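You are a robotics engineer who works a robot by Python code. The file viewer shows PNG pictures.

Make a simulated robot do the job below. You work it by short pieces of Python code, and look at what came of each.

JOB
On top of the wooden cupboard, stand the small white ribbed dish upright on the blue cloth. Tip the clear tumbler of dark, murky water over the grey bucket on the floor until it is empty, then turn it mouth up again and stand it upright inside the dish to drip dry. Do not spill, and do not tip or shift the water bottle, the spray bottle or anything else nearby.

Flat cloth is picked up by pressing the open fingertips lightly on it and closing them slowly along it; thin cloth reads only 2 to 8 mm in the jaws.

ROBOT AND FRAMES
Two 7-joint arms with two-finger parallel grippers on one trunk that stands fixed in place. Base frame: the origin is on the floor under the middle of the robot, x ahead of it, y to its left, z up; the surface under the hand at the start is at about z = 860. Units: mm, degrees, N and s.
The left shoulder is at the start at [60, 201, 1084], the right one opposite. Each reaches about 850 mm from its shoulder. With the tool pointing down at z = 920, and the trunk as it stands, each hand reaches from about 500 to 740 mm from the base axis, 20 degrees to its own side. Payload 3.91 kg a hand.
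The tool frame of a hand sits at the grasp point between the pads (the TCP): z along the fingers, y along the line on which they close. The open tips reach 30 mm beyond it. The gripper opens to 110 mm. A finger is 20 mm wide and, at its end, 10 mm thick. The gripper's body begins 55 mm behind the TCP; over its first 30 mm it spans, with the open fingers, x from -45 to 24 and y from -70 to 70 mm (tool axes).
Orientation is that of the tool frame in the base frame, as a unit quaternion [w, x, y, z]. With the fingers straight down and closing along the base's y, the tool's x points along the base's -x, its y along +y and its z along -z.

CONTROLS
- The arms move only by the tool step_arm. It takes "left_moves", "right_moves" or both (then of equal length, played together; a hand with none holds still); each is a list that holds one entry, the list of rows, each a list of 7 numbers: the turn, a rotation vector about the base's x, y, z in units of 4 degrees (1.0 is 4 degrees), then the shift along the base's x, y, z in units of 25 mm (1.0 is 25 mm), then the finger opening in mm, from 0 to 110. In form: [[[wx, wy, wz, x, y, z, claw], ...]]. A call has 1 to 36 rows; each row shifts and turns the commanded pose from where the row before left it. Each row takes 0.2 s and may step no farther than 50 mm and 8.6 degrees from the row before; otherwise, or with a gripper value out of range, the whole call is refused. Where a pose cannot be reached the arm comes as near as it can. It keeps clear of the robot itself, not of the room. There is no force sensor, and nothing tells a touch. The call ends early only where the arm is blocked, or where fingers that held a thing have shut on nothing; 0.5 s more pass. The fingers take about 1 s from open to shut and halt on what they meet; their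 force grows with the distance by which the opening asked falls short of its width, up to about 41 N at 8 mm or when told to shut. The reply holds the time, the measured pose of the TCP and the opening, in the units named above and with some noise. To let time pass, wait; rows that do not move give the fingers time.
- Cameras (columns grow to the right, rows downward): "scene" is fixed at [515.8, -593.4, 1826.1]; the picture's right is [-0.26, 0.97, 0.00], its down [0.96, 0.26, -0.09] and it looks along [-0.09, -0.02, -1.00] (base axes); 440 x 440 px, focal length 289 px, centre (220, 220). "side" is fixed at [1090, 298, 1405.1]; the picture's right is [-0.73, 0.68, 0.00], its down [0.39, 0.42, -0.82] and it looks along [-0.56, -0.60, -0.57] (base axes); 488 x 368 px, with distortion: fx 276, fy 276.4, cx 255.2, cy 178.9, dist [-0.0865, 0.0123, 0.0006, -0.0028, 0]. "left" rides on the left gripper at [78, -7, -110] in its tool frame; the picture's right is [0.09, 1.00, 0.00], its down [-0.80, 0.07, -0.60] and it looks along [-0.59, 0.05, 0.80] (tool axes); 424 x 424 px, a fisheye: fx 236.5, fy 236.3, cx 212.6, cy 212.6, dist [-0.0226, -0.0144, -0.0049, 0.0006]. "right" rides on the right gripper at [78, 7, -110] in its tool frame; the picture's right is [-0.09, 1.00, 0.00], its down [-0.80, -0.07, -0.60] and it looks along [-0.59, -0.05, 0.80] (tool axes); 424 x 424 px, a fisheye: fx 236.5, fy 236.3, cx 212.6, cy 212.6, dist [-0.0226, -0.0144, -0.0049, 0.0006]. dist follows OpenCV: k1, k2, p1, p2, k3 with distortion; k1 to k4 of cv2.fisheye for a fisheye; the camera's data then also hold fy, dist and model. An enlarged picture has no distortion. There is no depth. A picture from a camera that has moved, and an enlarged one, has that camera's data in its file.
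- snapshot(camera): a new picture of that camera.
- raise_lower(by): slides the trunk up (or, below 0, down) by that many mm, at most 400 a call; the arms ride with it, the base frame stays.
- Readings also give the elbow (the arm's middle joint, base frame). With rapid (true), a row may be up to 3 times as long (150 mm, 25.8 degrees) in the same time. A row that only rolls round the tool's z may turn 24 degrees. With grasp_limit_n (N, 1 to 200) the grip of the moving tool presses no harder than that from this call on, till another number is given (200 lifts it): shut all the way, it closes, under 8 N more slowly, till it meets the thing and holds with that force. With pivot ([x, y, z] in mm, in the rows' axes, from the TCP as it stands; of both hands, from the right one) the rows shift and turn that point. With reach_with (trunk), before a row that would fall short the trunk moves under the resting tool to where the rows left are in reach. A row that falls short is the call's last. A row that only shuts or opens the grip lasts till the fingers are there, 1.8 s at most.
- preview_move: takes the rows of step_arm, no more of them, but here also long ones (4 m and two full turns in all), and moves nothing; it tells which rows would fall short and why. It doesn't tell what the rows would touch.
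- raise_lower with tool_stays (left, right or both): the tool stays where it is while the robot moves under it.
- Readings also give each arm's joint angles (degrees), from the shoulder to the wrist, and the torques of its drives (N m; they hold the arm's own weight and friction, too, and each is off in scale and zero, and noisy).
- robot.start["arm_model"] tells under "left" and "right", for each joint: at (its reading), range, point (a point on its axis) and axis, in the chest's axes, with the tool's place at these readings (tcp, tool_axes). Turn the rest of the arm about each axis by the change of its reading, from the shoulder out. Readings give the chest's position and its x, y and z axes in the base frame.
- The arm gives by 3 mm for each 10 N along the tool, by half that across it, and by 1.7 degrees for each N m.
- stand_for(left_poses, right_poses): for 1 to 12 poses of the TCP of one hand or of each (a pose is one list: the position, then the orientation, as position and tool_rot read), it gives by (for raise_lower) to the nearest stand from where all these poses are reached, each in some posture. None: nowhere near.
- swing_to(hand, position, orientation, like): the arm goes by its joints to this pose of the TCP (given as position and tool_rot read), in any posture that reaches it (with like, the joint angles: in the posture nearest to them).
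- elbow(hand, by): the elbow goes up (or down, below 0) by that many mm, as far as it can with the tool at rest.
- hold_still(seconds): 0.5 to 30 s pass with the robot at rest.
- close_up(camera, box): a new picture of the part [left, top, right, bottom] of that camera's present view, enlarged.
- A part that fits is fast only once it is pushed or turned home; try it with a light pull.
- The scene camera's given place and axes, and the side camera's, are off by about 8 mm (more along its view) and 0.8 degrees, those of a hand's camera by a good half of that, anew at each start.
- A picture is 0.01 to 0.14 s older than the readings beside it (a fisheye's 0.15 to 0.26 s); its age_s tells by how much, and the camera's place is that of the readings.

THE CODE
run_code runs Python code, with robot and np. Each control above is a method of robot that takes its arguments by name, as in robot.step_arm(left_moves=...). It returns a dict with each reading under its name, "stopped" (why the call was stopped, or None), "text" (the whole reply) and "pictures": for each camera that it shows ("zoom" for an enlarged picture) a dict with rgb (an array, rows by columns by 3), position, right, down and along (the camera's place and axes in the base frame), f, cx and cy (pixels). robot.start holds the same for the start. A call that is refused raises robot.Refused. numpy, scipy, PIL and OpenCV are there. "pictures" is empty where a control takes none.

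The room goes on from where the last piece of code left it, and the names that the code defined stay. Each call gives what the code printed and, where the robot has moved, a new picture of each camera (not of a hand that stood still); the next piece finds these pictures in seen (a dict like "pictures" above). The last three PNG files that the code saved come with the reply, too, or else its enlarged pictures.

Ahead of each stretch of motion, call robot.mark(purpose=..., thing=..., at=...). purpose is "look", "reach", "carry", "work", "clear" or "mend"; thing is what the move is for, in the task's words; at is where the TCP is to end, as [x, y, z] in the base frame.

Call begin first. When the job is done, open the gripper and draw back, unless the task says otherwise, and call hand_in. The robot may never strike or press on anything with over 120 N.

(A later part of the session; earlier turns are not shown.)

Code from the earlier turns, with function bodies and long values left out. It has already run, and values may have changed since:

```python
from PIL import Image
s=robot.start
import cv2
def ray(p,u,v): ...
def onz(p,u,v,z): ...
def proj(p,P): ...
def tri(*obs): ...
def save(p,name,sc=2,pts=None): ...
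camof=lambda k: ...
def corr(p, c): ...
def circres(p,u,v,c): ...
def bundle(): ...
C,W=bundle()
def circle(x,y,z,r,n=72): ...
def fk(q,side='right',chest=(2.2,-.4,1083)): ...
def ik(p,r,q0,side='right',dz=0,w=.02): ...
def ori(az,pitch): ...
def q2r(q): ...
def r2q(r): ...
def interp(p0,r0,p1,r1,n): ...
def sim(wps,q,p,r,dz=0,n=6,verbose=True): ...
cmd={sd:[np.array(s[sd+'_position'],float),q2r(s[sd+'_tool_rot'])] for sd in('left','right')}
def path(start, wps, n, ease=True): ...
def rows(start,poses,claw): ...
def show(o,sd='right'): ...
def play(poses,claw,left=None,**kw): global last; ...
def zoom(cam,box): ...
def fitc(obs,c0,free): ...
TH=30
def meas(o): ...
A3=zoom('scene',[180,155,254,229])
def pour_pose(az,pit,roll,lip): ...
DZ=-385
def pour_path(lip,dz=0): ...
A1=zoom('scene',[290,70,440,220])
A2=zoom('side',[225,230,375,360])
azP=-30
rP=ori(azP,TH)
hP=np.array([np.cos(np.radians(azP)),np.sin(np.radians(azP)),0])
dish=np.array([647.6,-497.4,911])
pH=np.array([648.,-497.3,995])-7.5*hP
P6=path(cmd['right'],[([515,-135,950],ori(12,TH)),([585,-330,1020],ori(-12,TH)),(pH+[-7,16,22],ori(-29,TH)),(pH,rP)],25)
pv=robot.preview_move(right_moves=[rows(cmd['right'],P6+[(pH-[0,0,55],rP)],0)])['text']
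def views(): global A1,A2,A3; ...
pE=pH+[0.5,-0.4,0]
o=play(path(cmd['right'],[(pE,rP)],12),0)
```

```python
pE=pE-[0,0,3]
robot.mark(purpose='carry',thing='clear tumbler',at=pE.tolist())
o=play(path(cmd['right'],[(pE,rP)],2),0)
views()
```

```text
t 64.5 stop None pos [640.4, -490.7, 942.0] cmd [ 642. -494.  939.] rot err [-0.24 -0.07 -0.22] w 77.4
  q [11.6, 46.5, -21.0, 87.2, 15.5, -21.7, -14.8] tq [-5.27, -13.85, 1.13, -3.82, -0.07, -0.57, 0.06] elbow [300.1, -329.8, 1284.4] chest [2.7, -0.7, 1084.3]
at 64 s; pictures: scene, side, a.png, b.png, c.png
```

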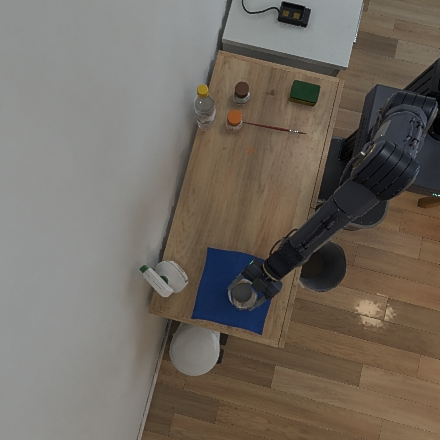

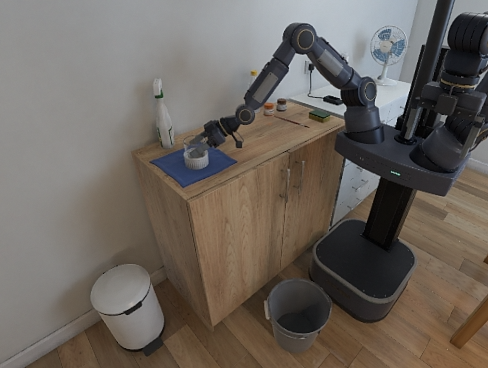

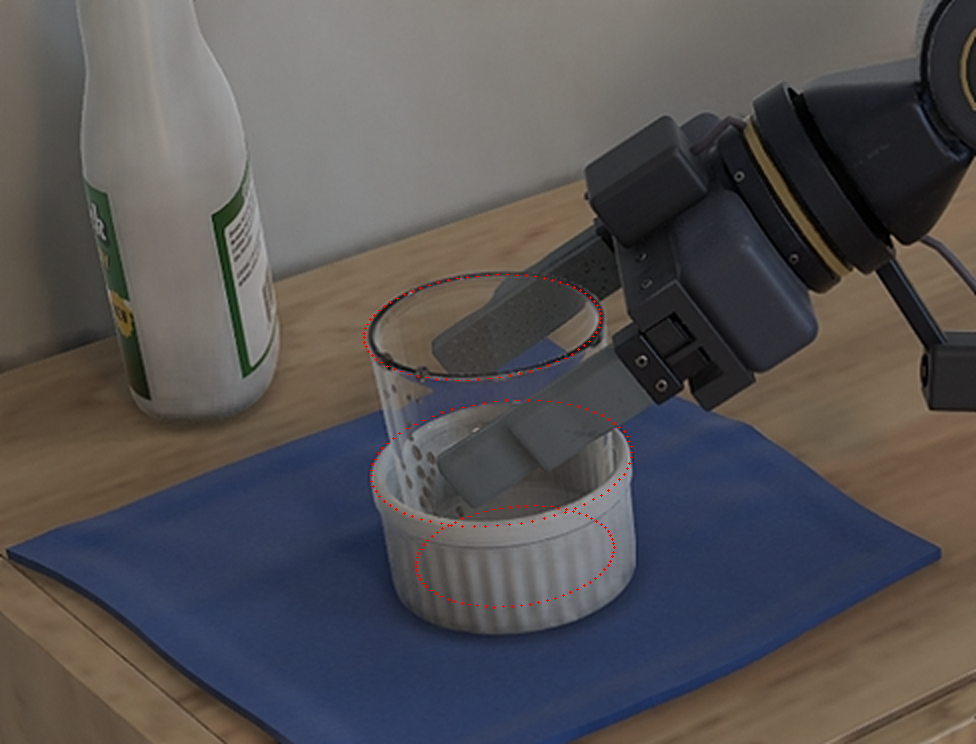

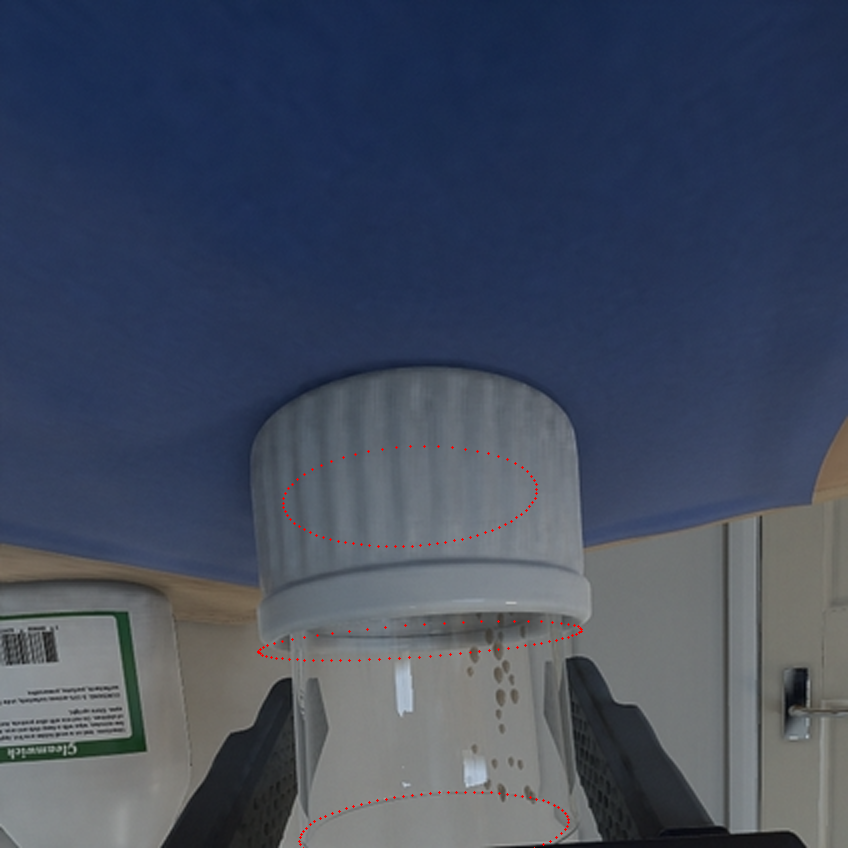

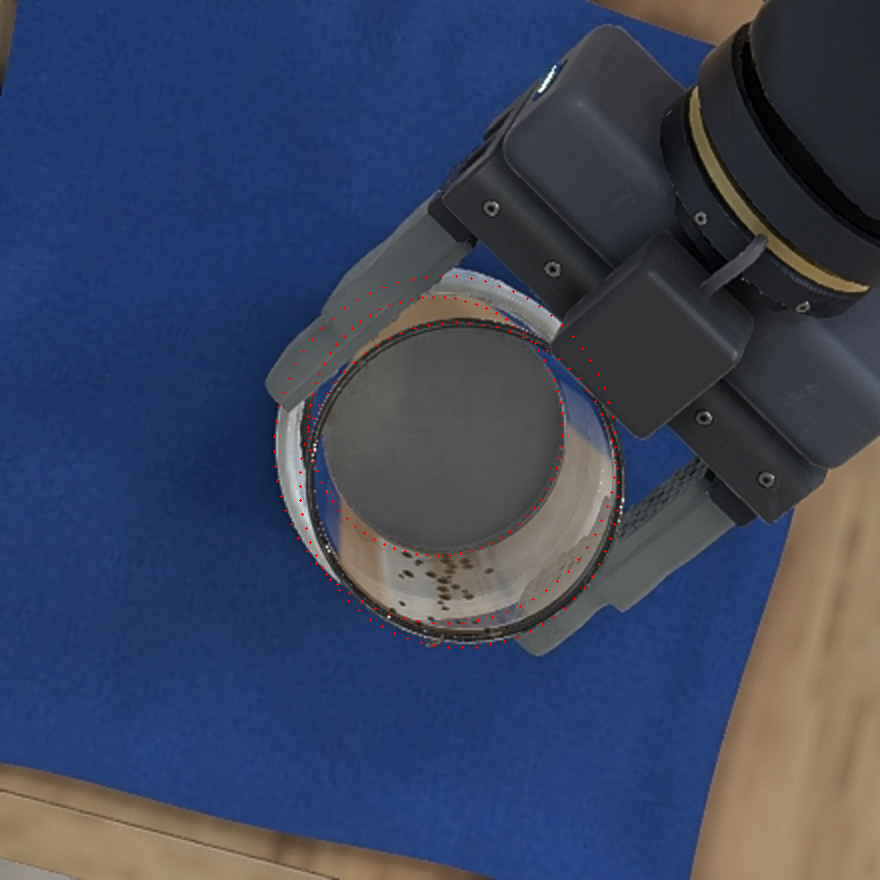

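```python
pF=pE-140*rP.apply([0,0,1])+[0,0,15]
robot.mark(purpose='clear',thing='clear tumbler',at=pF.tolist())
o=play([(pE,rP)]+path(cmd['right'],[(pF,rP)],8),110)
A1=zoom('side',[155,120,235,182]);save(A1,'a.png',pts=np.vstack([circle(*dish,45.1),circle(dish[0],dish[1],964,39.7)]))
sc=robot.snapshot(camera='scene')['pictures']['scene']['rgb'];sd=robot.snapshot(camera='side')['pictures']['side']['rgb']
Image.fromarray(cv2.resize(np.hstack([s['pictures']['scene']['rgb'][30:390,120:380],sc[30:390,120:380]]),None,fx=2.4,fy=2.4,interpolation=cv2.INTER_CUBIC)).save('b.png')
save(zoom('side',[90,55,420,365]),'c.png')
```

```text
t 67.2 stop None pos [535.1, -430.3, 1024.6] cmd [ 537.  -433.3 1024. ] rot err [-0.21  0.02 -0.24] w 110.0
  q [-3.9, 24.2, -29.1, 114.5, 23.1, -26.5, -23.4] tq [-4.1, -9.31, 1.11, -4.94, -0.09, -0.98, 0.01] elbow [199.8, -300.2, 1375.1] chest [2.6, -0.1, 1082.9]
at 67 s; pictures: scene, right, side, a.png, b.png, c.png
```

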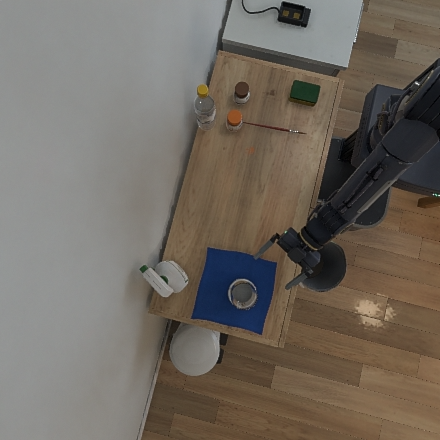

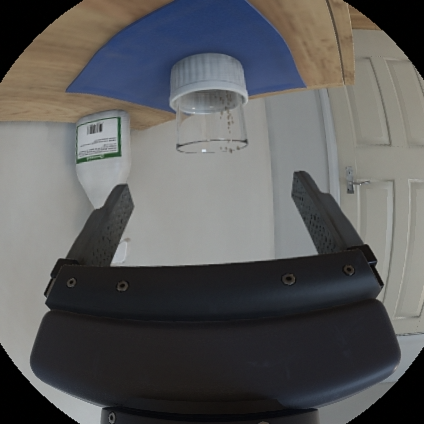

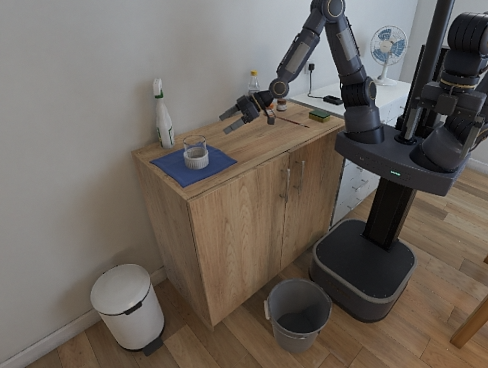

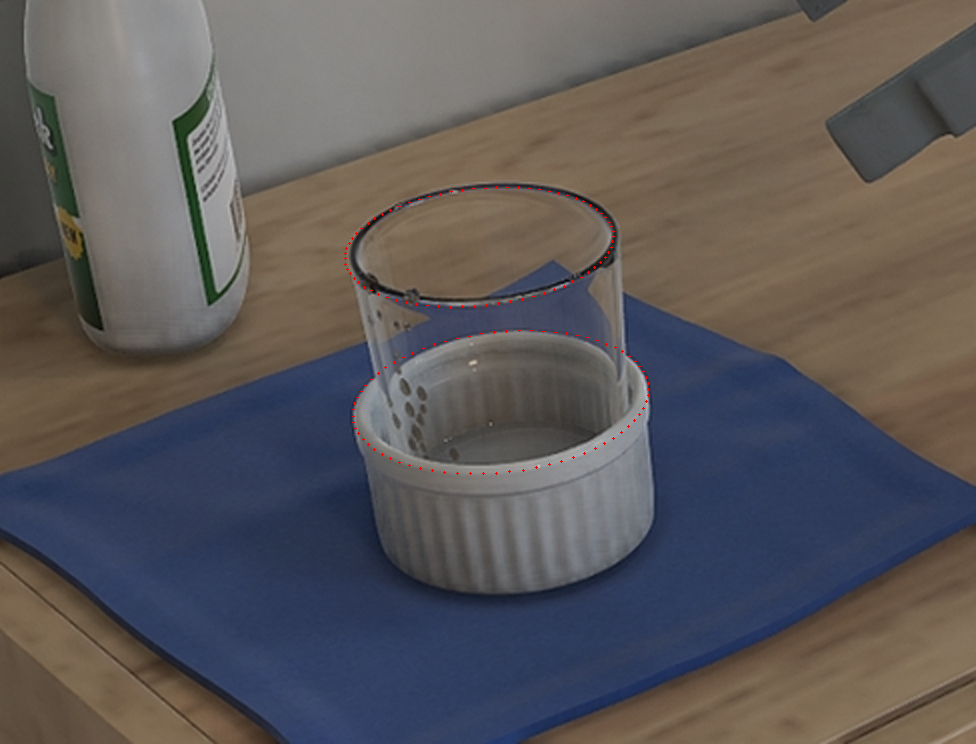

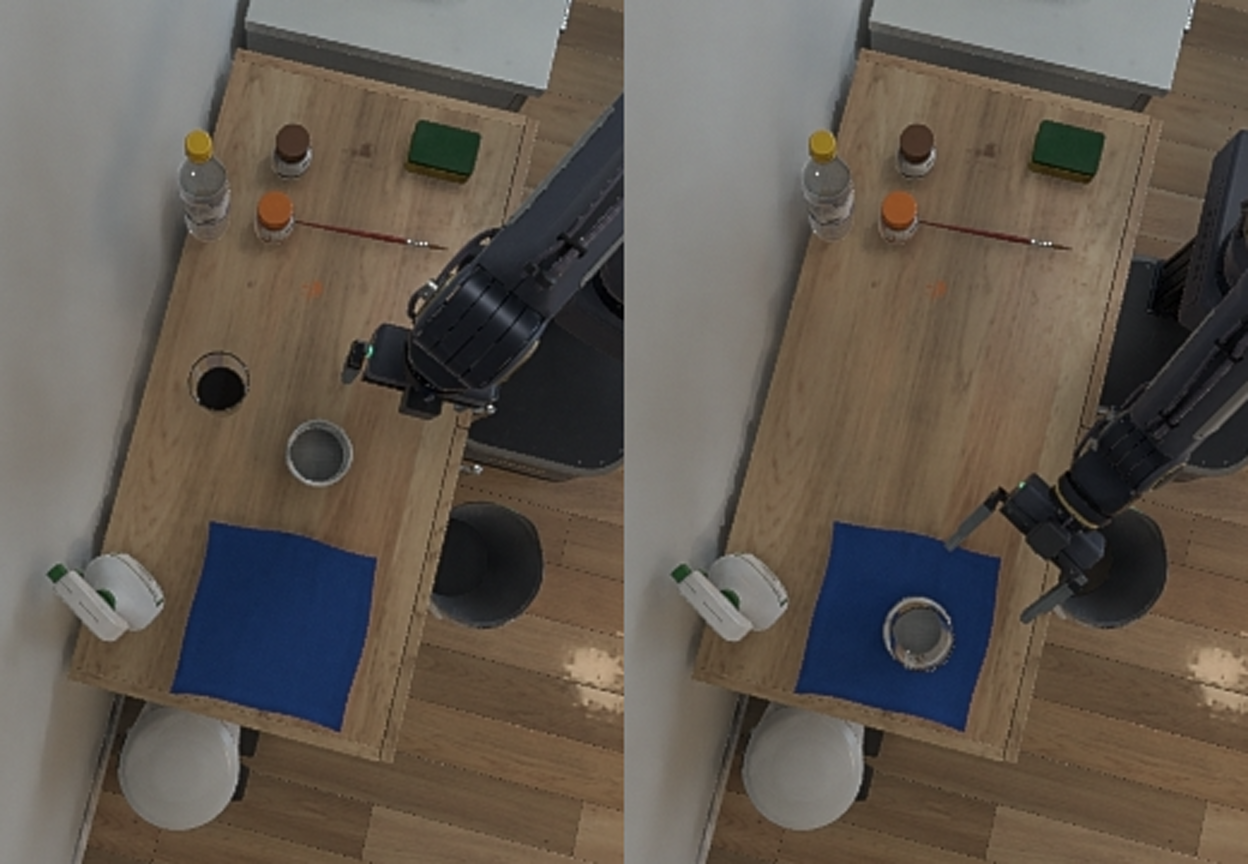

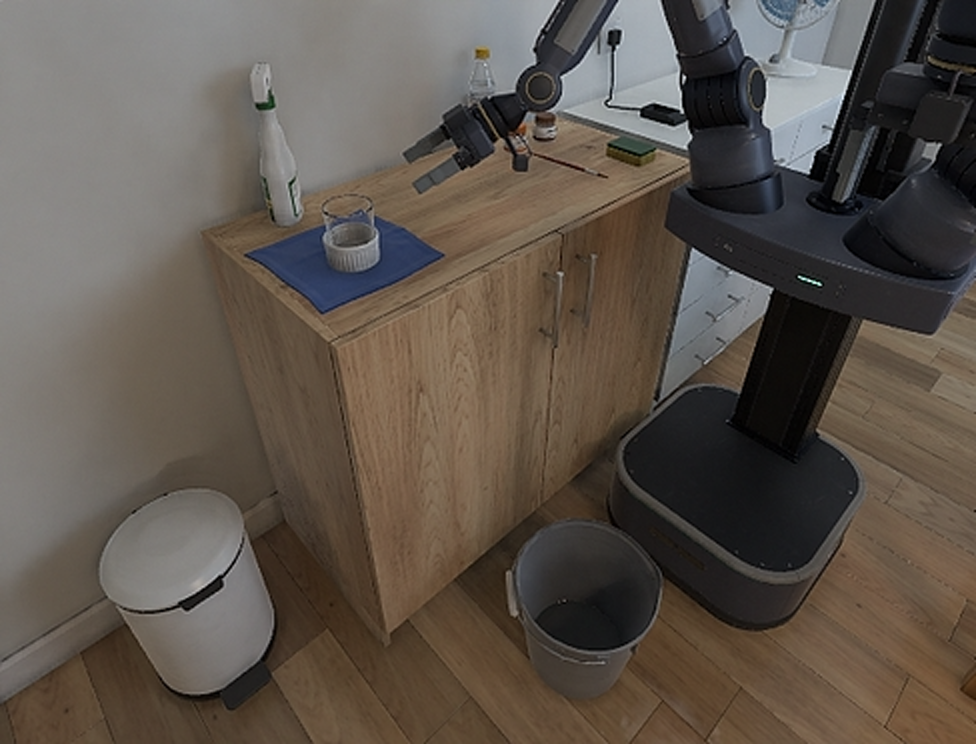

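Request:
hand_in()

```text
Handed in.
```

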